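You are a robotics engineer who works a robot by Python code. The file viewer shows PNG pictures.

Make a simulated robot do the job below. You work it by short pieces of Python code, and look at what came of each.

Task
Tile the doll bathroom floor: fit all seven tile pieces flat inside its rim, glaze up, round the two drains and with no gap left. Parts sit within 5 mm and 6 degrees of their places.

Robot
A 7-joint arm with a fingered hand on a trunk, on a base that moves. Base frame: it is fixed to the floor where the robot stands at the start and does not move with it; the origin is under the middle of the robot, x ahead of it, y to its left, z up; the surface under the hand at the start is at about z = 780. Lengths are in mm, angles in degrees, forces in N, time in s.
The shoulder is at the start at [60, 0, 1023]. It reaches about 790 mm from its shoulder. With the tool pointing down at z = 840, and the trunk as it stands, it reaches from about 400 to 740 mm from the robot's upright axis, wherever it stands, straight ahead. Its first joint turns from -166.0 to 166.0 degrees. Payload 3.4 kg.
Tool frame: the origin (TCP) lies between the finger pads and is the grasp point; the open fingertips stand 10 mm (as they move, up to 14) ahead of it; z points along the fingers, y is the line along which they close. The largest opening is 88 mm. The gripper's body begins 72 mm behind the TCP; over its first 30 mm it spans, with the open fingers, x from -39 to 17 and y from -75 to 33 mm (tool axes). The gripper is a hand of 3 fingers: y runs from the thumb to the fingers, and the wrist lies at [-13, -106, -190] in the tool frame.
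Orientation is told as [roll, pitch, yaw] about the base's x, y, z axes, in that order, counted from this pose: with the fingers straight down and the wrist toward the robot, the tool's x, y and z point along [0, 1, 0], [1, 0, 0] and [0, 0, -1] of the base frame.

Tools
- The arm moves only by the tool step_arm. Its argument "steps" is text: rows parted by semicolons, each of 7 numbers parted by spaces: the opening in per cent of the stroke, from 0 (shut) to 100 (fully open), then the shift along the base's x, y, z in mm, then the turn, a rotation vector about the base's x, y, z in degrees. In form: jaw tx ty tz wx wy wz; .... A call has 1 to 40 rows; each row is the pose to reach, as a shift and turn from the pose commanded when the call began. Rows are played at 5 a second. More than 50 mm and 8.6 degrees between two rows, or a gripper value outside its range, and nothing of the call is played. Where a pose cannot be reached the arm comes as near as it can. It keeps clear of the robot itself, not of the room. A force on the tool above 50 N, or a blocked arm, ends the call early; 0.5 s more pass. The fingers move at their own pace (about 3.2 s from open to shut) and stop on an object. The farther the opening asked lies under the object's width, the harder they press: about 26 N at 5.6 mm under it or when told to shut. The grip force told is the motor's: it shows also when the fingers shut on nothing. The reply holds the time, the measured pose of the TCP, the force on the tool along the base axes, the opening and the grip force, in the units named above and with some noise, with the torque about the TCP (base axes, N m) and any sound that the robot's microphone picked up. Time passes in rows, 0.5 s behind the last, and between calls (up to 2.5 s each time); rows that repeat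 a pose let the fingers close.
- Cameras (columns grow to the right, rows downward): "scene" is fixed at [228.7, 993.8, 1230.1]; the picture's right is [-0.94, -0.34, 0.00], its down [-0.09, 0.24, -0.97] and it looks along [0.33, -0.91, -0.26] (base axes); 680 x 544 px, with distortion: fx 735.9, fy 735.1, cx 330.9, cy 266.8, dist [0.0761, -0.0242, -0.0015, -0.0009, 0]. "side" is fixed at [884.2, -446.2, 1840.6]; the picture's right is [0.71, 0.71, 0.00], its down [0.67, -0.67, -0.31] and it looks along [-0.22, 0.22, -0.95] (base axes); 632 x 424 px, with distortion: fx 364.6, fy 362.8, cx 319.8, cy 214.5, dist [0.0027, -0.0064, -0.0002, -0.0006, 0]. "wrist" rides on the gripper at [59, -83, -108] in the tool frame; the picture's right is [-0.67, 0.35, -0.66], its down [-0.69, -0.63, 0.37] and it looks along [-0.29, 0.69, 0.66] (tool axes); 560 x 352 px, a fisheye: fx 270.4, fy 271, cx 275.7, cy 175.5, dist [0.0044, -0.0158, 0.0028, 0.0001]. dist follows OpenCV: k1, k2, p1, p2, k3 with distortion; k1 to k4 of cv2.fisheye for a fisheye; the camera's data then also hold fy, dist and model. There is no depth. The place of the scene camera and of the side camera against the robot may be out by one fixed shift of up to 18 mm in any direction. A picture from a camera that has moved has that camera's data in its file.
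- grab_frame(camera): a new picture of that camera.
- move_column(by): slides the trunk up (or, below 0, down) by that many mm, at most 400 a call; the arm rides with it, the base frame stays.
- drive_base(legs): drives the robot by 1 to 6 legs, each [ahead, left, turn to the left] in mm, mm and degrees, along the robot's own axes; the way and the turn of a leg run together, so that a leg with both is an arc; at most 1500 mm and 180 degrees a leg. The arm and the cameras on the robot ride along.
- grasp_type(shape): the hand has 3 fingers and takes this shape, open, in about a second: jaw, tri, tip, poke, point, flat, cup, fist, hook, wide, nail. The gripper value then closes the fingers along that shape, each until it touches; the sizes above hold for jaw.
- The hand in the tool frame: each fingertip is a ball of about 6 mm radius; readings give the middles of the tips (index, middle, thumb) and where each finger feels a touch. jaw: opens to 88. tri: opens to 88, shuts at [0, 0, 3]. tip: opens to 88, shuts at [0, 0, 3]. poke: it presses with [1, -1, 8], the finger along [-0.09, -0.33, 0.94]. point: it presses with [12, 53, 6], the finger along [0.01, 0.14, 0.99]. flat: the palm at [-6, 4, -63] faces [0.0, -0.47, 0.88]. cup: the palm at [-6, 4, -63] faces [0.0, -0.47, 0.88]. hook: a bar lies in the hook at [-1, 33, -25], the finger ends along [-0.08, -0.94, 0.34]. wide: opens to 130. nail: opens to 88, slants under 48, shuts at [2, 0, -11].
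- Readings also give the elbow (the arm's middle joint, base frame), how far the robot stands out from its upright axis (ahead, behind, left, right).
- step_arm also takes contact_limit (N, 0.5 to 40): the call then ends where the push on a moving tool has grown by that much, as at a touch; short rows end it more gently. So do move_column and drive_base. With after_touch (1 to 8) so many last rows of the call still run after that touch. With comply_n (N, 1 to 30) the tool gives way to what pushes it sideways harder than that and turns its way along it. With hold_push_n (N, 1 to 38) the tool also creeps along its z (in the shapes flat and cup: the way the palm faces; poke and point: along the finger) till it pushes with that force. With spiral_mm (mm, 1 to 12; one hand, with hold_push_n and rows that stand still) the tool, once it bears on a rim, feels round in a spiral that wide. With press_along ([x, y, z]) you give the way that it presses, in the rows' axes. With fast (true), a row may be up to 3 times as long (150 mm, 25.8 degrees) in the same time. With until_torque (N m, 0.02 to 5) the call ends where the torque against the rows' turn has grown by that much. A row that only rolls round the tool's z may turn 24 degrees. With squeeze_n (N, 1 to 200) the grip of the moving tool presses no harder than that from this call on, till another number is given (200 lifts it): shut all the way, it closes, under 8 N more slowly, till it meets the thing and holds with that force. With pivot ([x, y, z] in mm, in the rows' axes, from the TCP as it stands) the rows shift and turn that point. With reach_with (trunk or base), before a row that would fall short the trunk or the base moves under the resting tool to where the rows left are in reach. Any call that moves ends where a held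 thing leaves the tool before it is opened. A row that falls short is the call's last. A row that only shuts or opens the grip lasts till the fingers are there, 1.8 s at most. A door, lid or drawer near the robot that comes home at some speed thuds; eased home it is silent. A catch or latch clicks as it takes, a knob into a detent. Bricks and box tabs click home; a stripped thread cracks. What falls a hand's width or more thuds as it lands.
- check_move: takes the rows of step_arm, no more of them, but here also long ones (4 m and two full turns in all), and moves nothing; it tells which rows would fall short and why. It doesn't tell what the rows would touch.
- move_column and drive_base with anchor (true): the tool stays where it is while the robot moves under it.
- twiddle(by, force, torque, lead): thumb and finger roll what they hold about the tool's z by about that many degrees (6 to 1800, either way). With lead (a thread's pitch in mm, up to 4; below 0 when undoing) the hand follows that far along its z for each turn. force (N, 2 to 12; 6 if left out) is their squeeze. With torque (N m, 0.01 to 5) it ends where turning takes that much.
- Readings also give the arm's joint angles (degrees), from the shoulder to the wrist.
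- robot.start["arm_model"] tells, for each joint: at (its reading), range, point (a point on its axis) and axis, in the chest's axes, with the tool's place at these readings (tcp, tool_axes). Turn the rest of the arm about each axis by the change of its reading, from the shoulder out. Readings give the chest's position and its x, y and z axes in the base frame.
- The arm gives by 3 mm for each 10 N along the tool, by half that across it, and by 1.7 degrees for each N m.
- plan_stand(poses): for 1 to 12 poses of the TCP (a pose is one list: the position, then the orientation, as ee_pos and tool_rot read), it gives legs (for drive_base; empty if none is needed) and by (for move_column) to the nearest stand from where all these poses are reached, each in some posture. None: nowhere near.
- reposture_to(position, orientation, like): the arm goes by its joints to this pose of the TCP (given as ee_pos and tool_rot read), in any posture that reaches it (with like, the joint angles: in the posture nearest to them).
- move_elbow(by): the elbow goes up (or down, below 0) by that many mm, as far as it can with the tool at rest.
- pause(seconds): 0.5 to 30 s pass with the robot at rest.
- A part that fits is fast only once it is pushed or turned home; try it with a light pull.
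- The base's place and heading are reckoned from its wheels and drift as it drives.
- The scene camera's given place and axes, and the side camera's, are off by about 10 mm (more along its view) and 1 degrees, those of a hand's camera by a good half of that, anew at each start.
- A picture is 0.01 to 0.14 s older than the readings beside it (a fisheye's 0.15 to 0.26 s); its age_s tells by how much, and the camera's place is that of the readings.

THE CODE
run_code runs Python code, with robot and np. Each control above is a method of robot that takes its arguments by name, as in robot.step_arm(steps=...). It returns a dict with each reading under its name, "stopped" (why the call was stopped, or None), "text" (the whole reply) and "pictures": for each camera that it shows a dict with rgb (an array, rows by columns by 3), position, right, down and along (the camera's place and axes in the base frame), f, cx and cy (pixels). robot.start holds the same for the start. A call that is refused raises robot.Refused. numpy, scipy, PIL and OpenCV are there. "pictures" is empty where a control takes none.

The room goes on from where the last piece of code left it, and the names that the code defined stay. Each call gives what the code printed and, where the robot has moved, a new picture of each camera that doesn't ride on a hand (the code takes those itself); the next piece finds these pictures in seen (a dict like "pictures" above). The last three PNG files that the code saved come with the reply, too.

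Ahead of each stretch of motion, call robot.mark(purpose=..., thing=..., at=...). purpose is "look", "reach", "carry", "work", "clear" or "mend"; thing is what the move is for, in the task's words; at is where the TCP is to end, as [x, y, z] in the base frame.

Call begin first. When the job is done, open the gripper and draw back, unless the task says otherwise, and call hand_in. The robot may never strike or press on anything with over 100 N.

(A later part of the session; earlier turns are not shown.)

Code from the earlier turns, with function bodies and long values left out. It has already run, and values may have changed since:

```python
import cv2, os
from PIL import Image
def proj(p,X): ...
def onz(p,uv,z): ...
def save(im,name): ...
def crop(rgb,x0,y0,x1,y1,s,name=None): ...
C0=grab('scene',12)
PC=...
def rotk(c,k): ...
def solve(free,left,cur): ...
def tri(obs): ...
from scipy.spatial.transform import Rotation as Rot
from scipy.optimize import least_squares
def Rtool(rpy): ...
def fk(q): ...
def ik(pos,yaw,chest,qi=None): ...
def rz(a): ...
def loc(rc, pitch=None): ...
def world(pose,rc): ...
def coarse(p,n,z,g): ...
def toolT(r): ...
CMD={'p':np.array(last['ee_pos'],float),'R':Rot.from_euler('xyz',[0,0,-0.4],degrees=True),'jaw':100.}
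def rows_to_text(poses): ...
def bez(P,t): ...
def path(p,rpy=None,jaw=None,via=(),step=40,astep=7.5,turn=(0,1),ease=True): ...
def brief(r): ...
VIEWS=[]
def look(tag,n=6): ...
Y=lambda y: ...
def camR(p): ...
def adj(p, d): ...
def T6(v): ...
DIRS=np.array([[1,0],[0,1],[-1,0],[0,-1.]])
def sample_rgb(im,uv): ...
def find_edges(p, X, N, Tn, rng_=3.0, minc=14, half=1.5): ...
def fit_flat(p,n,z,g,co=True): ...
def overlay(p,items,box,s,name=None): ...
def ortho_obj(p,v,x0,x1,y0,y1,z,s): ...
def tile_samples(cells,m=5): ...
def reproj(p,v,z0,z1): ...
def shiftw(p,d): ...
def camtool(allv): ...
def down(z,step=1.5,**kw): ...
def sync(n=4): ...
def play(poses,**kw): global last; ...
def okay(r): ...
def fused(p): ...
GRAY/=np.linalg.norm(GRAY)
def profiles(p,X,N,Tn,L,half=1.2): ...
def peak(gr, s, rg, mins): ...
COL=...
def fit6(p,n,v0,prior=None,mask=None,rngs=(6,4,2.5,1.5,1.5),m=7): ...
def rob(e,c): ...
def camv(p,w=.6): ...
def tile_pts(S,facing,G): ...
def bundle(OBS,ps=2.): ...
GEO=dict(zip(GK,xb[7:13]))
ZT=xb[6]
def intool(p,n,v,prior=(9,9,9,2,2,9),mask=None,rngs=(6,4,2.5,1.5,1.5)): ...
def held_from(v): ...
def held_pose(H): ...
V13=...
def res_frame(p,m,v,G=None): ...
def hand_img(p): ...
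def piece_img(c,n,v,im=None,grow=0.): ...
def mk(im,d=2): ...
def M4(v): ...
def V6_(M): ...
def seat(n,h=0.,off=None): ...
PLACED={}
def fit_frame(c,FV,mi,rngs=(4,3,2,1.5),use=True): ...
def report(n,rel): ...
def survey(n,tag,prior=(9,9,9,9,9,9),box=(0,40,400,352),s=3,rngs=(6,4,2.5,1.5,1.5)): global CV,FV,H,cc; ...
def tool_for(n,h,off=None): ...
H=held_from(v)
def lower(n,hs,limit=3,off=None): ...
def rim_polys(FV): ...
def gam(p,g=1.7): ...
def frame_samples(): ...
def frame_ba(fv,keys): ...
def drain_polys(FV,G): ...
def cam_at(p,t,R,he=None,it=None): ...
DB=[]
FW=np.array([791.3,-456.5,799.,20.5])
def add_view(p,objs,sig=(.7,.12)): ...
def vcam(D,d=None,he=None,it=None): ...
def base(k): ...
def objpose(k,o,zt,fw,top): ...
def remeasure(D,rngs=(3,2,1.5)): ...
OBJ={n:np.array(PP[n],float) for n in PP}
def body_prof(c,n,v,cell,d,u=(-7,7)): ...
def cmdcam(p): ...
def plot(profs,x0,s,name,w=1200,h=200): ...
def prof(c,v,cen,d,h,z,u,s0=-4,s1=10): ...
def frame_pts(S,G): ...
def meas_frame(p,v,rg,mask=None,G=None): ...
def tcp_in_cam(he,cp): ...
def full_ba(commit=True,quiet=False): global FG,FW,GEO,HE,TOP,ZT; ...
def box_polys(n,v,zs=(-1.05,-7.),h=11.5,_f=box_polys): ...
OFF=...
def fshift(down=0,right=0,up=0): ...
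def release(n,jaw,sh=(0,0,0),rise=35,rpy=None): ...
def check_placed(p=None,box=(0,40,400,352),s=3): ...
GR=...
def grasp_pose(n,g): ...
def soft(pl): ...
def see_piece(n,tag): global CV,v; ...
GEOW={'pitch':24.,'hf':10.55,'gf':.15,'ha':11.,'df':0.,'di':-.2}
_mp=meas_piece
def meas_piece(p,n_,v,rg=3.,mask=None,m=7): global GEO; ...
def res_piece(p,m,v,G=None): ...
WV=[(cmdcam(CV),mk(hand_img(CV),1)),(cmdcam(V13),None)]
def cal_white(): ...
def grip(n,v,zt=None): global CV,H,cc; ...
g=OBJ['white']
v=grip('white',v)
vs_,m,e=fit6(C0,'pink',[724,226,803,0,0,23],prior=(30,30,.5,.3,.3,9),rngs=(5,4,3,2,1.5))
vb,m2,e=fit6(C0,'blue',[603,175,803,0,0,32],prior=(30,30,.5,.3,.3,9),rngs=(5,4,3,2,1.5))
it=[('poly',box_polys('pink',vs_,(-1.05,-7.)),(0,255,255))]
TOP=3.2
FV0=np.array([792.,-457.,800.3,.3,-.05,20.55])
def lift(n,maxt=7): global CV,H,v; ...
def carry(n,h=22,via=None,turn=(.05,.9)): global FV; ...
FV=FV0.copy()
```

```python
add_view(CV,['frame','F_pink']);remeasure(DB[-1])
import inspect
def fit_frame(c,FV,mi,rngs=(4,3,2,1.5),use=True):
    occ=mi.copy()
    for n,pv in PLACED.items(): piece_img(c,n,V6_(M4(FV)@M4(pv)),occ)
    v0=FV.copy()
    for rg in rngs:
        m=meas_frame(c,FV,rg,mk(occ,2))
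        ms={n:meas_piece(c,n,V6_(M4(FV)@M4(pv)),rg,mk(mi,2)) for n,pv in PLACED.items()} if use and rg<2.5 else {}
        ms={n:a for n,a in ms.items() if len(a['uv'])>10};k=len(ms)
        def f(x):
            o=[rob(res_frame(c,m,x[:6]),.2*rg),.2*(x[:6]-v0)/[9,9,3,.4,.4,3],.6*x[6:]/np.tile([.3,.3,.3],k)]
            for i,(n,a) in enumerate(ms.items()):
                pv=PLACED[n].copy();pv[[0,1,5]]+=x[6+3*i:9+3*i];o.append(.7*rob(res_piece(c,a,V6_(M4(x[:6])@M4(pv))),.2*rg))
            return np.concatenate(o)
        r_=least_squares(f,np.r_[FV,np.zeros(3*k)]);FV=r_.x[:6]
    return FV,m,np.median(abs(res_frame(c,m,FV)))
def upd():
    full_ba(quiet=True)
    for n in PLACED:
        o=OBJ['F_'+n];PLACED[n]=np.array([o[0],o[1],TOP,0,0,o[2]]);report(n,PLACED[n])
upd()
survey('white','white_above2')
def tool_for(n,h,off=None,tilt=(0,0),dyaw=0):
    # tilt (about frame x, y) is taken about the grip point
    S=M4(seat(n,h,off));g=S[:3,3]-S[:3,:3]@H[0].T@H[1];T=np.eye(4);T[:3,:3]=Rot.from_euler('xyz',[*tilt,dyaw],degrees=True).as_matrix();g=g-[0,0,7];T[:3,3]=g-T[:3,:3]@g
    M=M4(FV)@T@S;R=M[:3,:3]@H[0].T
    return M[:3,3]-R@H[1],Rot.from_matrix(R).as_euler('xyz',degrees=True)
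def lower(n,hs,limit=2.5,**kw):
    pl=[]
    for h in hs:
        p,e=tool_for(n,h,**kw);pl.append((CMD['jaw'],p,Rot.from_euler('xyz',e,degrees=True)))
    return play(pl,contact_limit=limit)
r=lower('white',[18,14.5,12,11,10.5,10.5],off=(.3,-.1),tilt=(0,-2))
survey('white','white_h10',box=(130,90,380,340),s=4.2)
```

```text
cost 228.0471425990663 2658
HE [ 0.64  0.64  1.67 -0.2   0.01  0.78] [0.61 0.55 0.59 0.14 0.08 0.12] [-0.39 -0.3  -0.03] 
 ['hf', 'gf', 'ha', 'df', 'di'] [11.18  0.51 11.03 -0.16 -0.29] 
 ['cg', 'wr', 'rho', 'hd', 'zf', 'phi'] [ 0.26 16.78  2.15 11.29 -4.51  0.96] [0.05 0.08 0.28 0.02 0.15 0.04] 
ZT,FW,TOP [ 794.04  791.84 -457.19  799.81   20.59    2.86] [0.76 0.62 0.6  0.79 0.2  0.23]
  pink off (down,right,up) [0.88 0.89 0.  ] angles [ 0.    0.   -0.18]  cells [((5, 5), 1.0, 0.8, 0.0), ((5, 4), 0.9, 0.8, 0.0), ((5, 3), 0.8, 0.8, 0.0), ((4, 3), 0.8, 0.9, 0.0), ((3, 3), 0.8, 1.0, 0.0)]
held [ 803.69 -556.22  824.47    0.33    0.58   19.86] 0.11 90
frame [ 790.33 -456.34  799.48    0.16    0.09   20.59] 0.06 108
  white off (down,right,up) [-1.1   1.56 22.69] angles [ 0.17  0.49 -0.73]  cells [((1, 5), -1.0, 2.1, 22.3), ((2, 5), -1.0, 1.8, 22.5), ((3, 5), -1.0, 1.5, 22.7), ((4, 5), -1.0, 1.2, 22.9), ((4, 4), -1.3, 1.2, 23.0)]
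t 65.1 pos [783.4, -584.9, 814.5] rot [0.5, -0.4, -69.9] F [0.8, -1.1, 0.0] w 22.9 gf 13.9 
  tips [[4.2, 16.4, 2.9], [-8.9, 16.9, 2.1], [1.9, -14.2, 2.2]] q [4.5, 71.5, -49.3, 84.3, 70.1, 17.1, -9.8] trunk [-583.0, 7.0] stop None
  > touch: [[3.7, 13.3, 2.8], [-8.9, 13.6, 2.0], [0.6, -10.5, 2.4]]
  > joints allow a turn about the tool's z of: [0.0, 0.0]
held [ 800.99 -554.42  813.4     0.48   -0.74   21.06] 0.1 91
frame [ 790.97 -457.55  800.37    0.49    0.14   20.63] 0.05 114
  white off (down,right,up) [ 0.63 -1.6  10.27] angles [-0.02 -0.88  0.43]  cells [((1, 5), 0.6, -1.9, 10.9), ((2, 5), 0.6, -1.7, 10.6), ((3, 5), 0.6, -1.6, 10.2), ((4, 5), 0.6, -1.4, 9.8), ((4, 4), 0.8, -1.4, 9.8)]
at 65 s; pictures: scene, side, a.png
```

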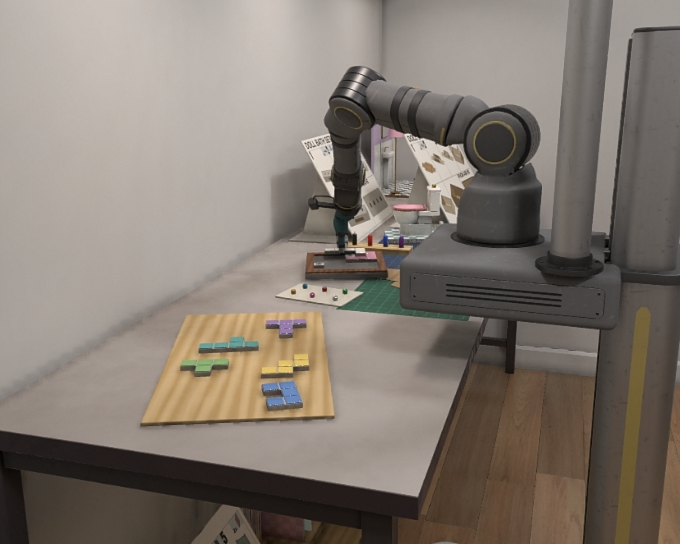

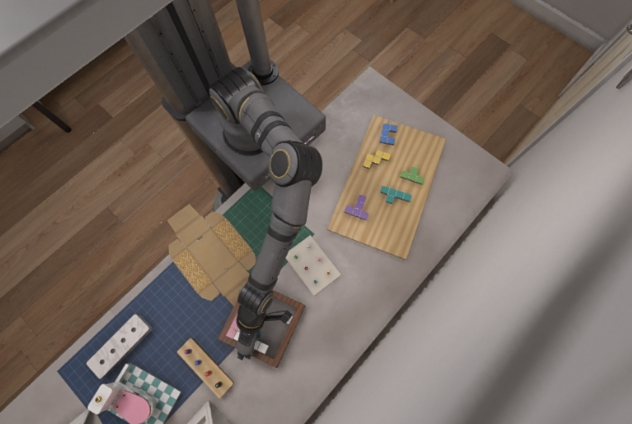

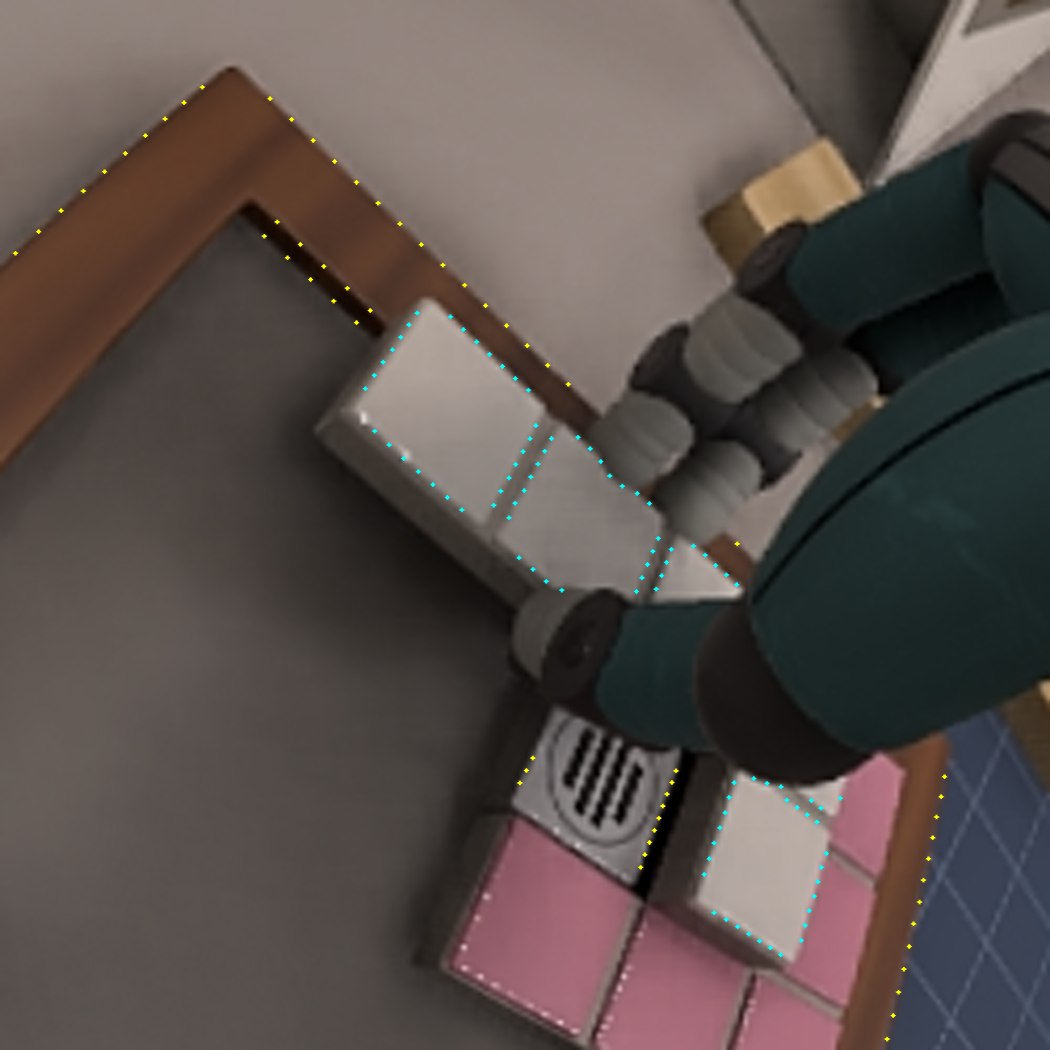

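```python
add_view(CV,['frame','F_pink']);remeasure(DB[-1])
OFF['white']=(.4,.25)
r=lower('white',[10,9.6,9.4,9.4],tilt=(0,-1.5))
survey('white','white_h9',box=(130,90,380,340),s=4.2)
```

```text
t 66.1 pos [785.4, -589.0, 812.7] rot [1.0, -0.4, -70.5] F [0.5, 0.4, 0.7] w 22.9 gf 13.9 
  tips [[4.2, 16.4, 2.9], [-8.9, 16.9, 2.1], [1.9, -14.2, 2.2]] q [5.1, 72.0, -49.2, 83.5, 70.3, 17.2, -9.3] trunk [-583.0, 7.0] stop None
  > touch: [[4.4, 12.5, 3.5], [-9.0, 13.4, 2.5], [1.4, -9.3, 2.2]]
  > joints allow a turn about the tool's z of: [0.0, 0.0]
held [ 802.06 -556.49  813.21    0.24   -3.03   20.41] 0.09 91
frame [ 790.49 -457.03  800.95    0.42   -0.01   20.71] 0.04 100
  white off (down,right,up) [0.38 0.82 7.91] angles [-0.19 -3.03 -0.28]  cells [((1, 5), 0.5, 1.0, 10.2), ((2, 5), 0.4, 0.9, 8.9), ((3, 5), 0.4, 0.8, 7.7), ((4, 5), 0.4, 0.7, 6.4), ((4, 4), 0.2, 0.7, 6.3)]
at 66 s; pictures: scene, side, a.png
```

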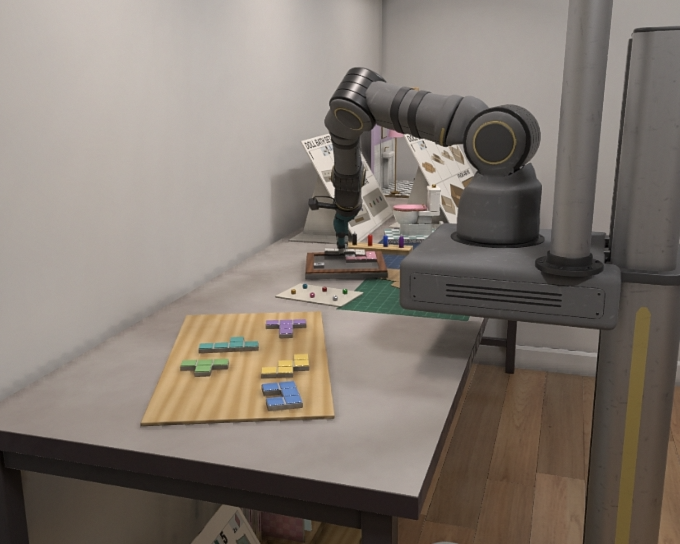

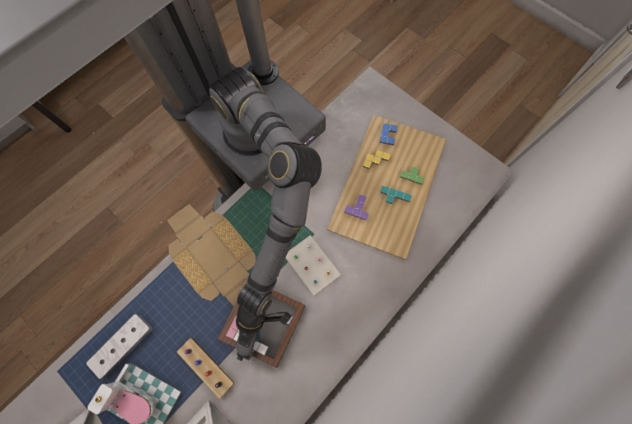

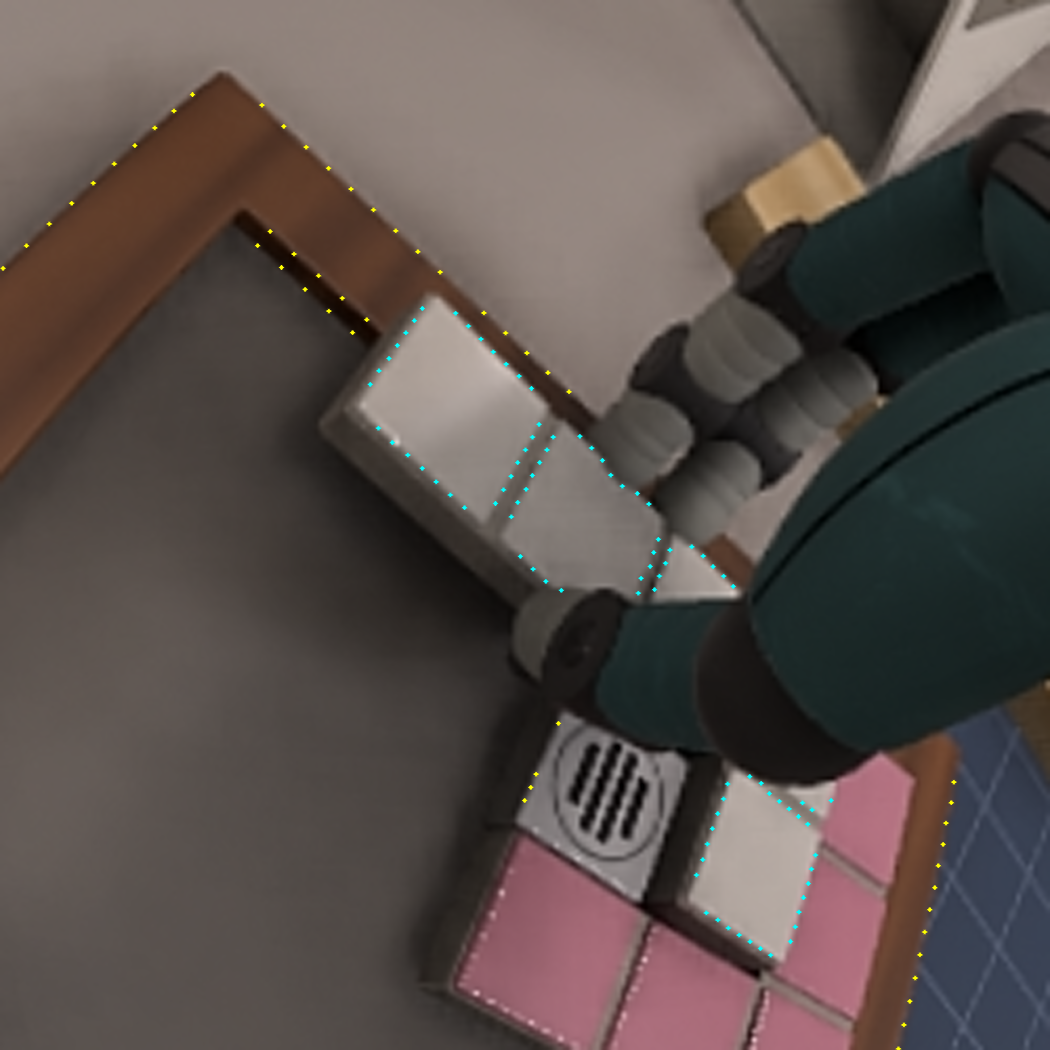

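```python
r=lower('white',[8,7.2,6.4,5.7,5,4.4,3.8,3.2,2.6,2],off=(.4,.4),tilt=(0,-2),dyaw=-.05)
survey('white','white_in',box=(130,90,380,340),s=4.2)
```

```text
t 68.8 pos [783.0, -588.2, 807.2] rot [0.0, 0.0, -70.0] F [0.7, -0.5, 1.9] w 23.1 gf 14.1 
  tips [[4.2, 16.4, 2.9], [-8.9, 16.9, 2.1], [-0.3, -13.9, 2.5]] q [4.8, 73.1, -49.7, 82.8, 69.3, 18.0, -8.3] trunk [-584.0, 6.0] stop stopped in row 10: the force on the tool changed by as much as was asked; the commanded pose now lies on the row's line, as far along as the tool got
  > touch: [[5.1, 12.7, 4.6], [-10.0, 12.9, 2.4], [-0.7, -10.6, 2.6]]
  > joints allow a turn about the tool's z of: [60.0, 0.0]
  > stopped in row 10: the force on the tool changed by as much as was asked; the commanded pose now lies on the row's line, as far along as the tool got
  sync [ 783.56 -587.73  808.29] [0.38 0.32 0.37]
held [ 800.57 -556.61  807.66    0.26   -1.42   21.41] 0.13 90
frame [ 791.3  -458.01  800.98    0.59   -0.15   20.47] 0.05 99
  white off (down,right,up) [1.45 0.25 4.03] angles [-0.33 -1.26  0.95]  cells [((1, 5), 1.4, -0.5, 5.0), ((2, 5), 1.4, -0.1, 4.5), ((3, 5), 1.4, 0.3, 3.9), ((4, 5), 1.4, 0.7, 3.4), ((4, 4), 1.8, 0.7, 3.3)]
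at 69 s; pictures: scene, side, a.png
```

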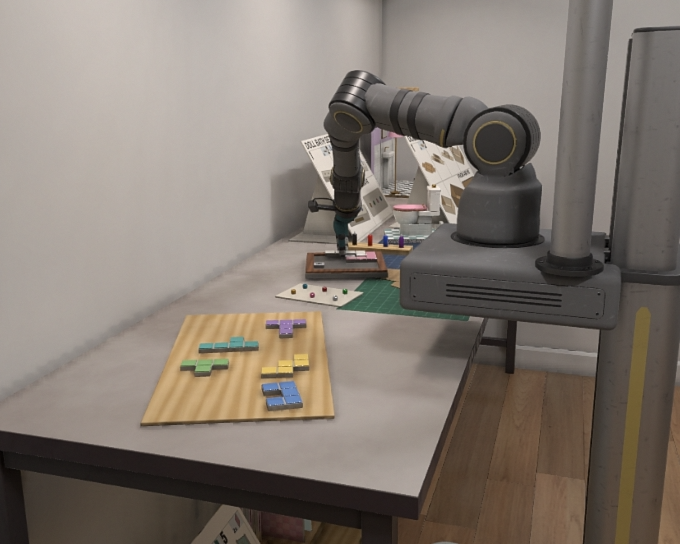

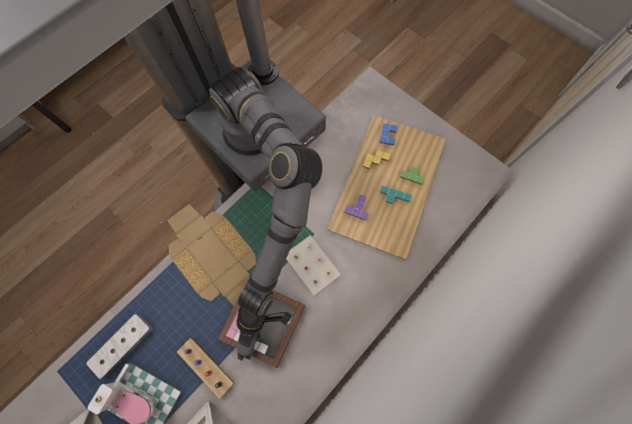

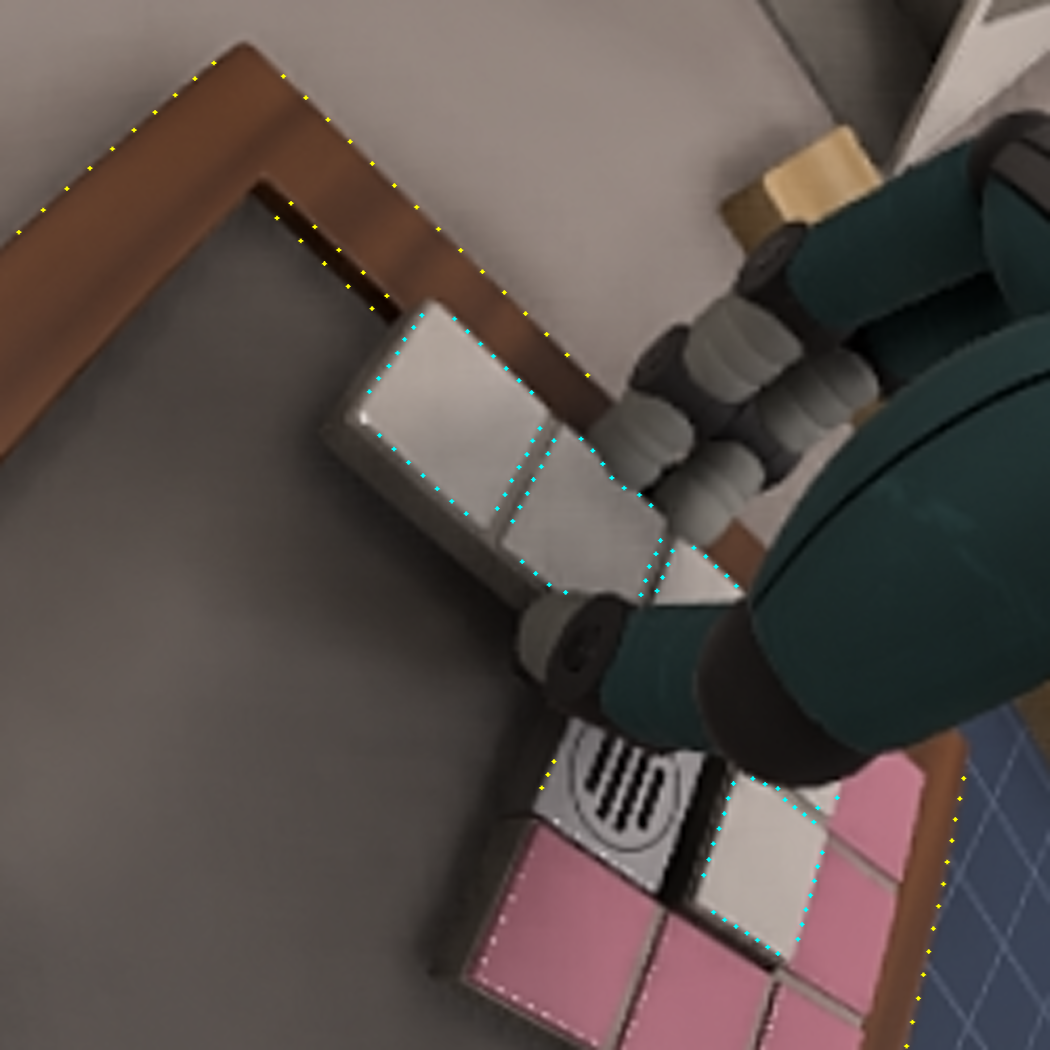

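```python
def finish(n,jaw,sh=(0,0,0),rise=45):
    r=release(n,jaw,sh,rise=rise)
    PLACED[n]=seat(n);survey(None,n+'_done');check_placed()
r=finish('white',38)
save(ortho_obj(gam(cc,1.2),FV,-155,35,-155,35,TOP,5.5),'c.png')
```

```text
t 71.5 pos [783.0, -587.3, 853.6] rot [0.0, 0.1, -70.0] F [-0.5, 0.4, 0.0] w 34.1 gf 0.0 
  tips [[5.1, 22.2, 3.3], [-10.2, 23.2, 2.6], [0.5, -22.7, 1.5]] q [2.2, 68.1, -54.0, 85.6, 65.5, 22.3, -6.4] trunk [-584.0, 6.0] stop None
  > joints allow a turn about the tool's z of: [70.0, 0.0]
frame [ 792.02 -457.91  801.54    0.32   -0.2    20.28] 0.04 122
pink 113 0.13
  pink off (down,right,up) [-0.38  0.26  1.57] angles [ 0.4  -1.28 -0.04]  cells [((5, 5), -0.4, 0.2, 1.0), ((5, 4), -0.4, 0.2, 1.2), ((5, 3), -0.4, 0.2, 1.4), ((4, 3), -0.4, 0.3, 1.9), ((3, 3), -0.4, 0.3, 2.4)]
   if flat:  pink off (down,right,up) [0.74 0.73 0.  ] angles [0.   0.   0.18]  cells [((5, 5), 0.6, 0.8, 0.0), ((5, 4), 0.7, 0.8, 0.0), ((5, 3), 0.8, 0.8, 0.0), ((4, 3), 0.8, 0.7, 0.0), ((3, 3), 0.8, 0.6, 0.0)]
white 102 0.09
  white off (down,right,up) [ 0.53 -0.85  0.78] angles [ 0.33 -0.52  1.84]  cells [((1, 5), 0.4, -2.2, 1.1), ((2, 5), 0.4, -1.5, 0.9), ((3, 5), 0.4, -0.7, 0.7), ((4, 5), 0.4, 0.1, 0.5), ((4, 4), 1.1, 0.1, 0.6)]
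   if flat:  white off (down,right,up) [ 0.89 -0.43  0.  ] angles [0.  0.  1.6]  cells [((1, 5), 0.8, -1.6, 0.0), ((2, 5), 0.8, -1.0, 0.0), ((3, 5), 0.8, -0.3, 0.0), ((4, 5), 0.7, 0.4, 0.0), ((4, 4), 1.4, 0.4, 0.0)]
at 72 s; pictures: scene, side, a.png, b.png, c.png
```

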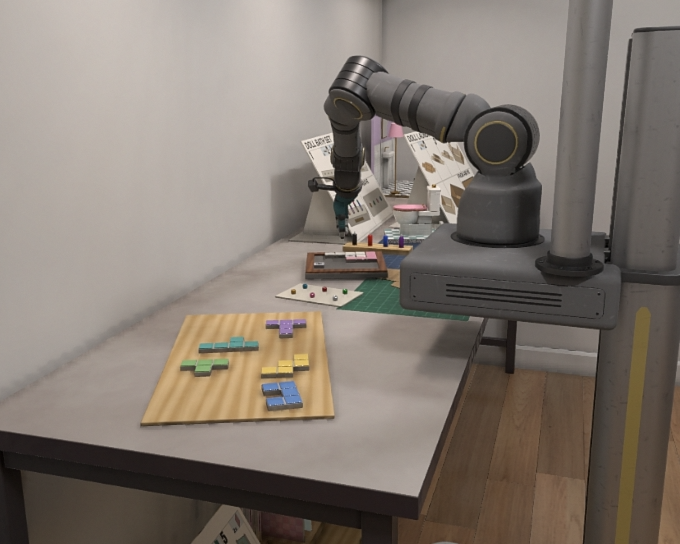

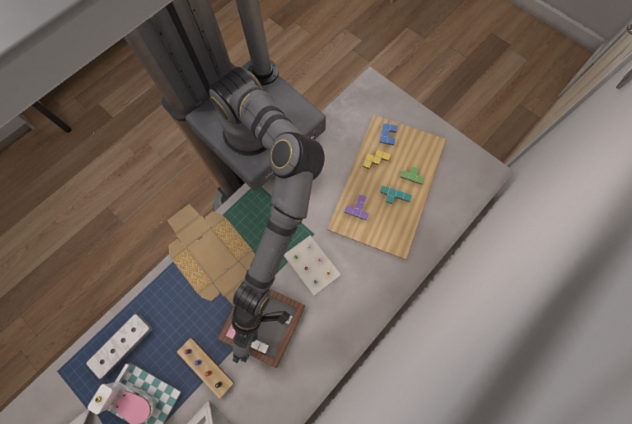

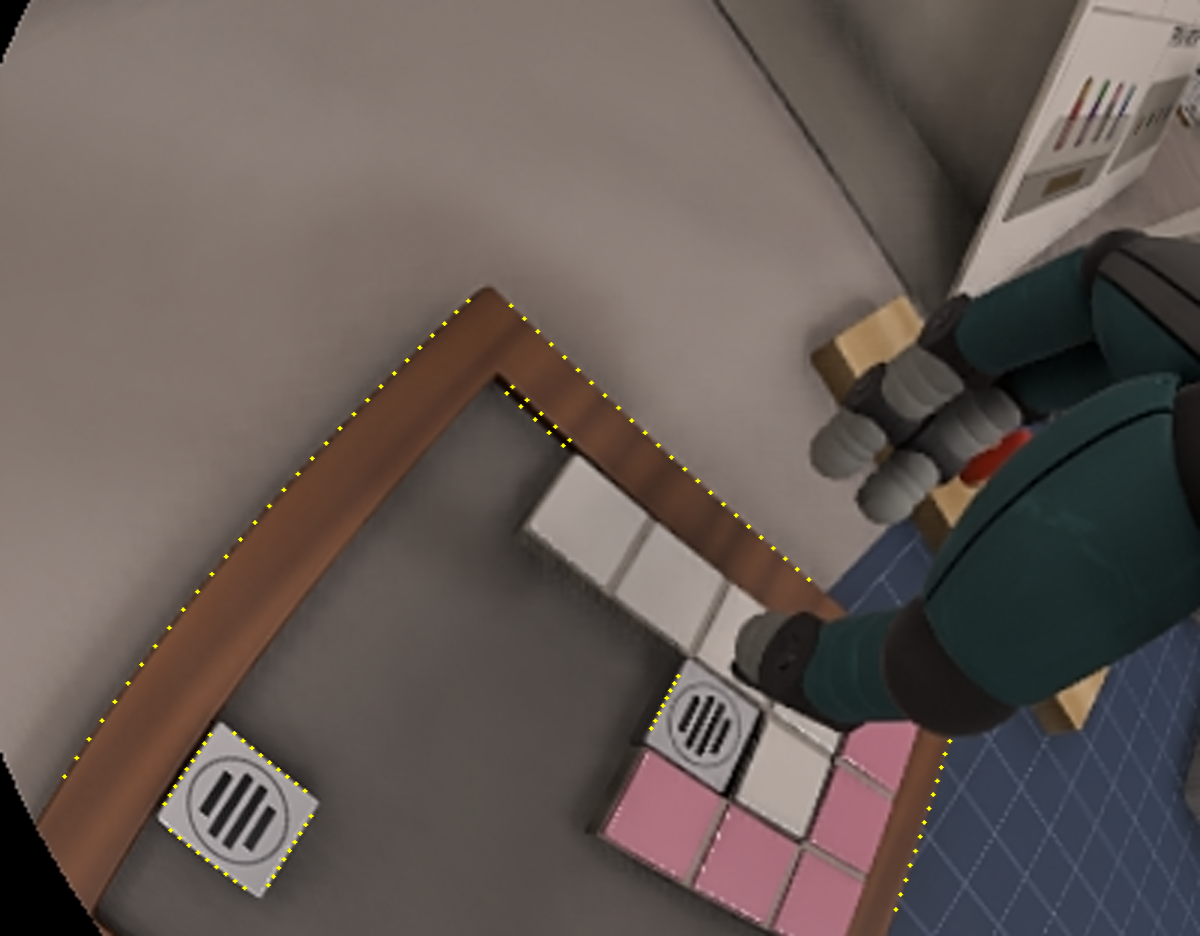

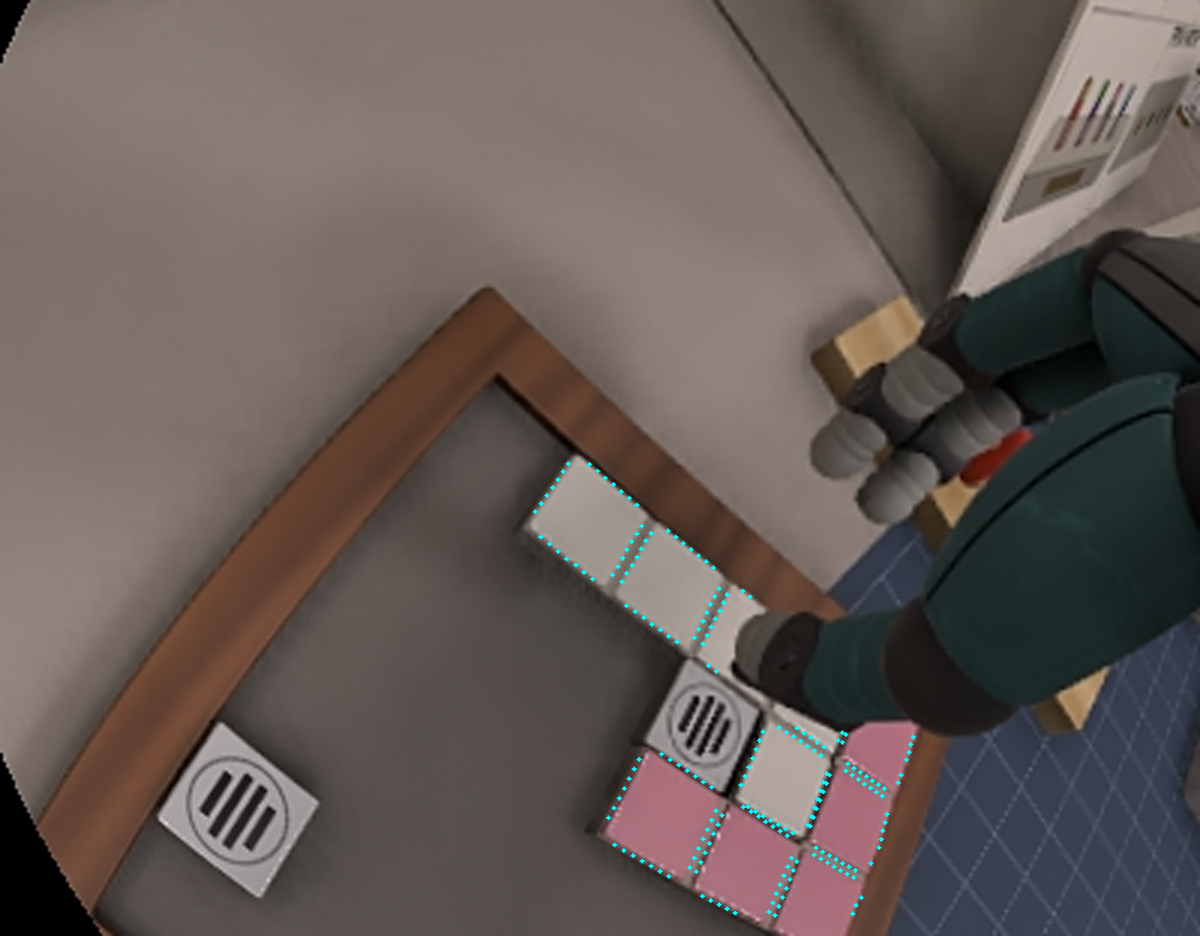

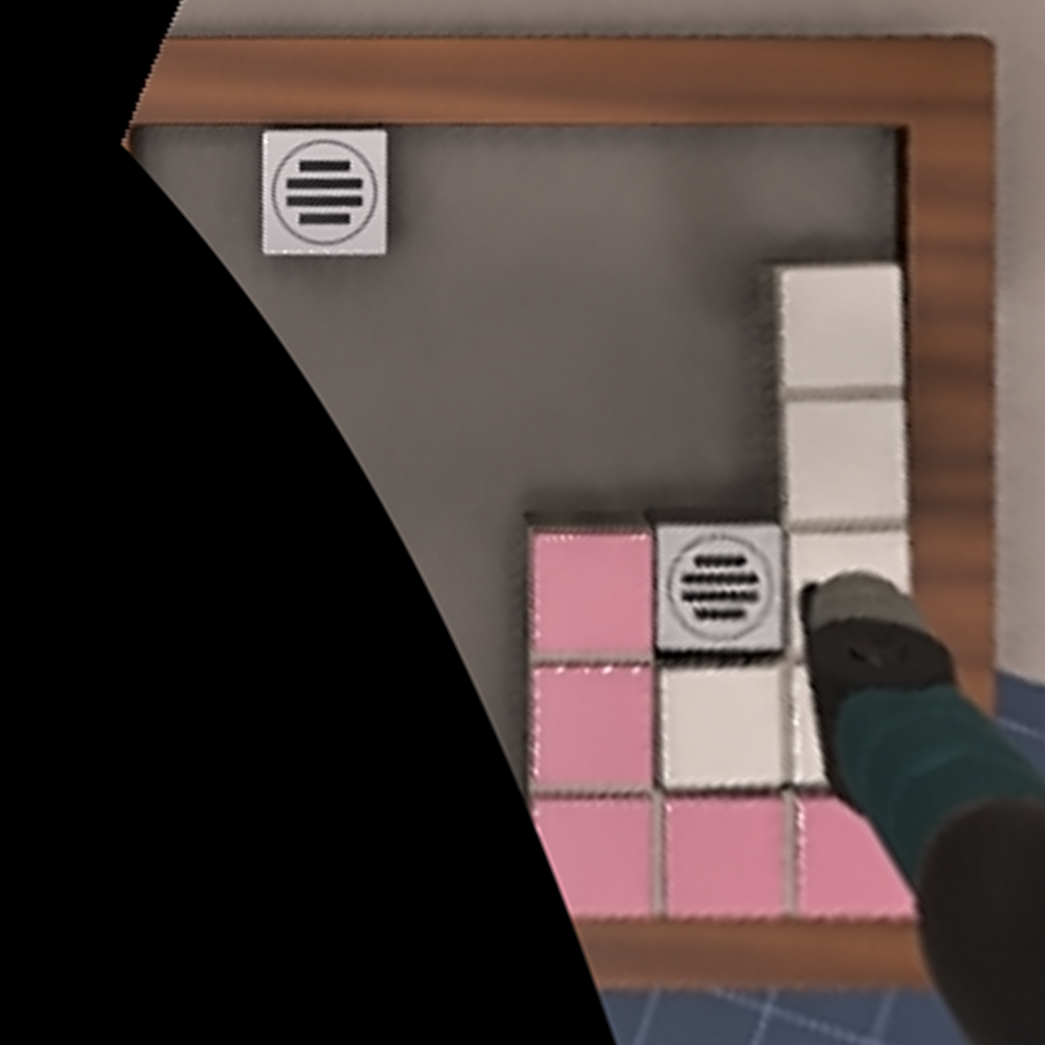

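```python
OBJ['F_white']=CV['flat']['white'][[0,1,5]];PLACED['white']=CV['flat']['white']
add_view(CV,['frame','F_pink','F_white']);remeasure(DB[-1])
def resid_table(c,n,v,mask):
    m=meas_piece(c,n,v,2,mask);e=res_piece(c,m,v);R,t=T6(v)
    G=GEOW if n=='white' else GEO;X=tile_pts(m['S'],m['facing'],G)@R.T+t;N=np.c_[m['S'][:,2:4],np.zeros(len(X))]@R.T
    k=((proj(c,X+N)-proj(c,X))*m['n']).sum(1);o=[]
    for key in sorted({tuple(s[:4]) for s in m['S']}):
        s=(m['S'][:,:4]==key).all(1);o.append('%s%s%s%s:%.2f'%((int(-key[0]),int(-key[1])),'TLBR'[[tuple(d) for d in DIRS].index(key[2:])],'o' if m['S'][s][0,5] else 'i','f' if m['facing'][s][0] else 'a',-np.median(e[s]/k[s])))
    print(n,'  '.join(o))
for p in [q for q in VIEWS if q['tag'] in('pink_done','white_above','white_done')]:
    resid_table(p['c'],'pink',V6_(M4(p['FV'])@M4(p['flat']['pink'])),mk(p['mi'],1));print()
for D in DB[:3]:
    resid_table(vcam(D),'pink',objpose('pink',OBJ['pink'],ZT,FW,TOP),mk(hand_img(D['p']),1));print()
```

```text
pink (2, 2)Bof:0.20  (2, 2)Rof:-0.02  (2, 2)Loa:0.78  (2, 2)Tia:0.10  (1, 2)Bif:-0.07  (1, 2)Rof:0.06  (1, 2)Loa:0.32  (0, 2)Rof:0.12  (0, 2)Toa:0.13  (0, 1)Bof:-0.05  (0, 1)Lia:-0.01  (0, 0)Bof:0.06  (0, 0)Rif:-0.15  (0, 0)Toa:-0.00

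pink (2, 2)Bof:-0.04  (2, 2)Rof:0.02  (2, 2)Loa:0.47  (2, 2)Tia:0.21  (1, 2)Bif:0.11  (1, 2)Rof:0.22  (1, 2)Loa:-0.01  (1, 2)Tia:0.10  (0, 2)Bif:0.18  (0, 2)Lia:0.08  (0, 2)Toa:1.09  (0, 1)Bof:-0.03  (0, 1)Rif:0.08  (0, 1)Toa:0.99

pink (2, 2)Bof:-0.07  (2, 2)Rof:-0.06  (2, 2)Loa:0.80  (2, 2)Tia:0.13  (1, 2)Bif:0.03  (1, 2)Rof:0.10  (1, 2)Loa:0.66  (1, 2)Tia:0.03  (0, 2)Bif:0.02  (0, 2)Lia:0.09  (0, 2)Toa:0.78  (0, 1)Bof:0.25  (0, 1)Rif:0.18  (0, 1)Lia:-0.04  (0, 1)Toa:0.00  (0, 0)Bof:0.05  (0, 0)Rif:0.07  (0, 0)Loa:-1.60  (0, 0)Toa:-0.28

pink (2, 2)Bof:-0.53  (2, 2)Rof:-0.05  (2, 2)Loa:0.10  (2, 2)Tia:0.01  (1, 2)Bif:0.14  (1, 2)Rof:0.13  (1, 2)Loa:0.00  (1, 2)Tia:-0.02  (0, 2)Bif:0.04  (0, 2)Rof:0.20  (0, 2)Lia:-0.08  (0, 2)Toa:-0.01  (0, 1)Bof:0.15  (0, 1)Rif:0.07  (0, 1)Lia:0.01  (0, 1)Toa:-0.06  (0, 0)Bof:-1.16  (0, 0)Rif:-0.08  (0, 0)Loa:0.29  (0, 0)Toa:-0.01

pink (2, 2)Bof:-0.36  (2, 2)Rof:-0.03  (2, 2)Loa:0.04  (2, 2)Tia:0.13  (1, 2)Bif:0.12  (1, 2)Rof:0.02  (1, 2)Loa:-0.03  (1, 2)Tia:0.16  (0, 2)Bif:0.06  (0, 2)Rof:0.10  (0, 2)Lia:0.02  (0, 2)Toa:-1.63  (0, 1)Bof:0.12  (0, 1)Rif:0.13  (0, 1)Lia:0.07  (0, 1)Toa:-0.08  (0, 0)Bof:-0.04  (0, 0)Rif:-0.02  (0, 0)Loa:0.16  (0, 0)Toa:-0.04

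pink (2, 2)Bof:-0.15  (2, 2)Rof:-0.03  (2, 2)Loa:0.03  (2, 2)Tia:0.13  (1, 2)Bif:0.26  (1, 2)Rof:0.04  (1, 2)Loa:-0.02  (1, 2)Tia:0.16  (0, 2)Bif:0.17  (0, 2)Rof:0.04  (0, 2)Lia:0.08  (0, 1)Bof:0.09  (0, 1)Rif:0.10  (0, 1)Lia:-0.02  (0, 1)Toa:-0.02  (0, 0)Bof:0.06  (0, 0)Rif:0.04  (0, 0)Loa:0.26  (0, 0)Toa:-0.01
at 72 s; pictures: none, as the robot has not moved
```

```python
pd,wa,wd=[[q for q in VIEWS if q['tag']==t][0] for t in('pink_done','white_above','white_done')]
pv=lambda p:V6_(M4(p['FV'])@M4(p['flat']['pink']))
prs=[prof(pd['c'],pv(pd),loc((1,2)),(0,1),11,0,(-5,7),-5,5),prof(pd['c'],pv(pd),loc((2,2)),(0,1),11,0,(-7,7),-5,5),prof(wd['c'],pv(wd),loc((1,2)),(0,1),11,0,(-7,7),-5,5),prof(wa['c'],pv(wa),loc((0,2)),(1,0),11,0,(-7,7),-5,5),prof(wd['c'],pv(wd),loc((0,1)),(1,0),11,0,(-7,7),-5,5),prof(vcam(DB[2]),objpose('pink',OBJ['pink'],ZT,FW,TOP),loc((2,2)),(0,1),11,0,(-7,7),-5,5)]
col=np.array(COL['pink'],float);u=col-GRAY*(col@GRAY);u/=np.linalg.norm(u);print(u)
plot(prs,-5,20,'a.png',w=700);plot([np.stack([p@u]*3,1) for p in prs],-5,20,'b.png',w=700)
save(np.hstack([np.array(Image.open('a.png')),np.array(Image.open('b.png'))]),'a.png');os.remove('b.png')
```

```text
[-24. -48.] [0. 1.] slope -0.637
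[-48. -48.] [0. 1.] slope -0.637
[-24. -48.] [0. 1.] slope -0.329
[ -0. -48.] [1. 0.] slope -1.135
[ -0. -24.] [1. 0.] slope -0.893
[-48. -48.] [0. 1.] slope -0.659
[ 0.69 -0.72 -0.04]
at 72 s; pictures: a.png
```

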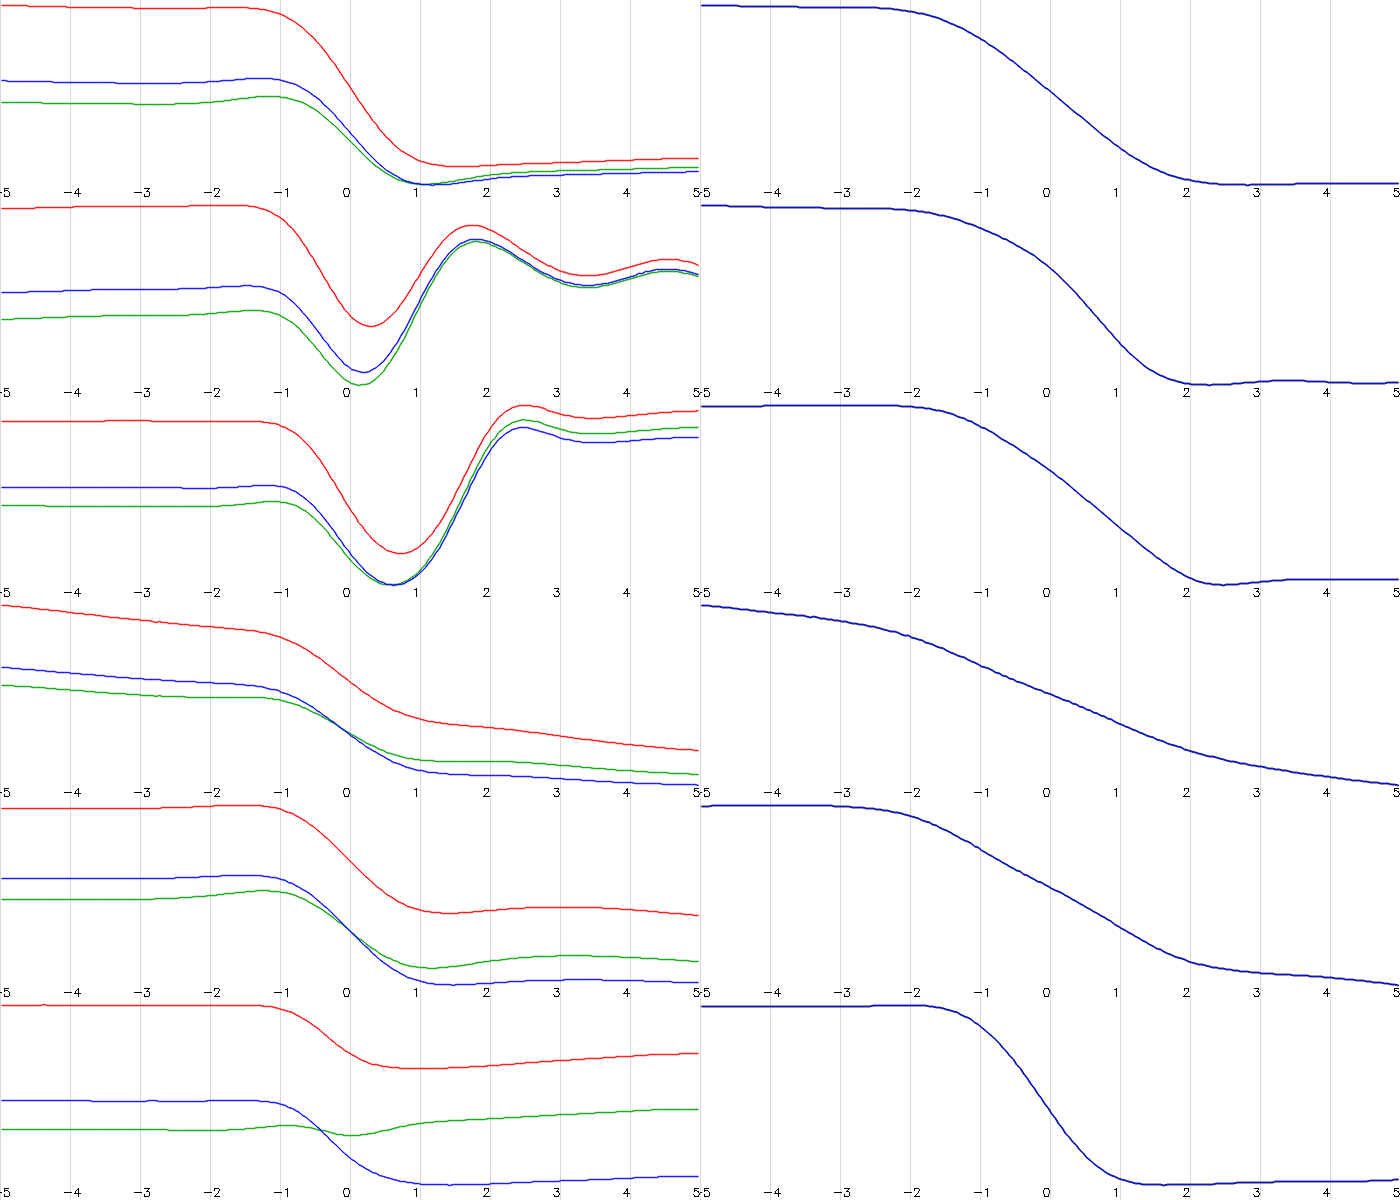

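```python
def meas_piece(p,n_,v,rg=3.,mask=None,m=7):
    G=GEOW if n_=='white' else GEO
    cells=PC[n_];R,t=T6(v);S=tile_samples(cells,m)
    N=np.c_[S[:,2:4],np.zeros(len(S))]@R.T;Tn=np.cross(R[:,2],N)
    X=tile_pts(S,np.zeros(len(S)),G)@R.T+t;d=p['position']-X;sl=(d*N).sum(1)/(d@R[:,2])
    facing=(sl>0).astype(float)
    X=tile_pts(S,facing,G)@R.T+t
    uv,n,s,pr,ok=profiles(p,X,N,Tn,rg+3)
    col=np.array(COL[n_],float);u=col-GRAY*(col@GRAY) if n_!='white' else GRAY.copy();u/=np.linalg.norm(u)
    g=pr@u;ins=pr[:,:4].mean(1);lev=ins@u;mins=np.maximum(3,(.12 if n_!='white' else .05)*lev)
    if n_!='white':
        br=(pr@GRAY)/(ins@GRAY).clip(1)[:,None]
        g=np.where(facing[:,None]>0,g/br.clip(.6,1),g)
        if rg<=2:
            oa=(S[:,5]>0)&(facing==0);w=pr[:,np.argmin(abs(s+2))]-pr[:,np.argmin(abs(s-1))];wn=np.linalg.norm(w,axis=1).clip(1e-6)
            g=np.where(oa[:,None],(pr*(w/wn[:,None])[:,None]).sum(2),g);ok&=~(oa&(wn<12));ok&=~((S[:,5]>0)&(sl>-.3)&(sl<.1))
    ca=(ins@col)/np.linalg.norm(ins,axis=1).clip(1)/np.linalg.norm(col)
    ok&=(ca>np.cos(np.radians(8)))&(np.linalg.norm(ins,axis=1)>(.4 if n_!='white' else .55)*np.linalg.norm(col))
    if mask is not None: ok&=~mask(uv)
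    off=peak(-np.gradient(g,.25,axis=1),s,rg,mins);ok&=np.isfinite(off)
    o={'S':S[ok],'facing':facing[ok],'uv':(uv+n*off[:,None])[ok],'n':n[ok]}
    if n_=='white': o['white']=True
    return o
for D in DB: remeasure(D)
upd()
for D in DB: remeasure(D)
upd()
for D in DB:
    c=vcam(D)
    for k in D['m']:
        if k=='frame' or len(D['m'][k]['uv'])<50: continue
        v0=objpose(k,OBJ[k],ZT,FW,TOP);v1,m,e=fit6(c,base(k),v0,prior=(9,)*6,rngs=(2,1.5),mask=mk(D['p'].get('mi',hand_img(D['p'])),1))
        cen=np.r_[loc(PC[base(k)]).mean(0),0,1];print(D['p']['tag'],k,len(m['uv']),(M4(v1)@cen-M4(v0)@cen)[:3],(v1-v0)[3:5])
```

```text
cost 229.80448649296733 3065
HE [ 0.32  0.74  1.68 -0.11  0.1   0.84] [0.72 0.92 0.7  0.23 0.13 0.22] [-0.29 -0.17 -0.07] 
 ['hf', 'gf', 'ha', 'df', 'di'] [29.95  0.49 -7.84 -0.1  -0.19] 
 ['cg', 'wr', 'rho', 'hd', 'zf', 'phi'] [ 0.28 16.75  2.09 11.29 -4.46  0.96] [0.04 0.07 0.28 0.02 0.15 0.03] 
ZT,FW,TOP [ 795.18  792.   -457.48  799.87   20.54    3.34] [0.79 1.   0.78 0.76 0.34 0.21]
  pink off (down,right,up) [19.51 19.18  0.  ] angles [0.   0.   0.04]  cells [((5, 5), 19.5, 19.2, 0.0), ((5, 4), 19.5, 19.2, 0.0), ((5, 3), 19.5, 19.2, 0.0), ((4, 3), 19.5, 19.2, 0.0), ((3, 3), 19.5, 19.2, 0.0)]
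  white off (down,right,up) [ 0.76 -0.65  0.  ] angles [0.   0.   1.57]  cells [((1, 5), 0.6, -1.8, 0.0), ((2, 5), 0.6, -1.2, 0.0), ((3, 5), 0.6, -0.5, 0.0), ((4, 5), 0.6, 0.1, 0.0), ((4, 4), 1.3, 0.1, 0.0)]
cost 182.2748120978272 2091
HE [0.3  1.43 1.57 0.15 0.08 0.75] [0.73 0.94 0.7  0.24 0.13 0.22] [-0.25 -0.17 -0.09] 
 ['hf', 'gf', 'ha', 'df', 'di'] [26.66  0.96 -5.03  0.03 -0.02] 
 ['cg', 'wr', 'rho', 'hd', 'zf', 'phi'] [ 0.27 16.71  2.15 11.28 -4.59  0.99] [0.04 0.07 0.28 0.02 0.15 0.03] 
ZT,FW,TOP [ 795.94  791.56 -457.37  799.99   20.8     2.94] [0.83 1.01 0.78 0.76 0.34 0.24]
  pink off (down,right,up) [16.7  16.17  0.  ] angles [ 0.    0.   -0.71]  cells [((5, 5), 17.1, 16.0, 0.0), ((5, 4), 16.8, 16.0, 0.0), ((5, 3), 16.5, 16.0, 0.0), ((4, 3), 16.5, 16.3, 0.0), ((3, 3), 16.5, 16.6, 0.0)]
  white off (down,right,up) [ 0.91 -0.62  0.  ] angles [0.   0.   1.47]  cells [((1, 5), 0.8, -1.7, 0.0), ((2, 5), 0.8, -1.1, 0.0), ((3, 5), 0.8, -0.5, 0.0), ((4, 5), 0.8, 0.1, 0.0), ((4, 4), 1.4, 0.1, 0.0)]
pink_pre2 pink 79 [ 0.14  0.43 -0.64] [0.58 1.07]
pink_808 pink 74 [ 0.35  0.83 -1.09] [0.45 0.51]
pink_touch pink 65 [ 0.33  1.25 -1.32] [0.97 0.2 ]
white_done F_pink 68 [0.52 0.29 0.69] [-0.01  0.47]
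white_done F_white 103 [0.13 0.37 0.55] [ 0.41 -0.69]
at 72 s; pictures: none, as the robot has not moved
```

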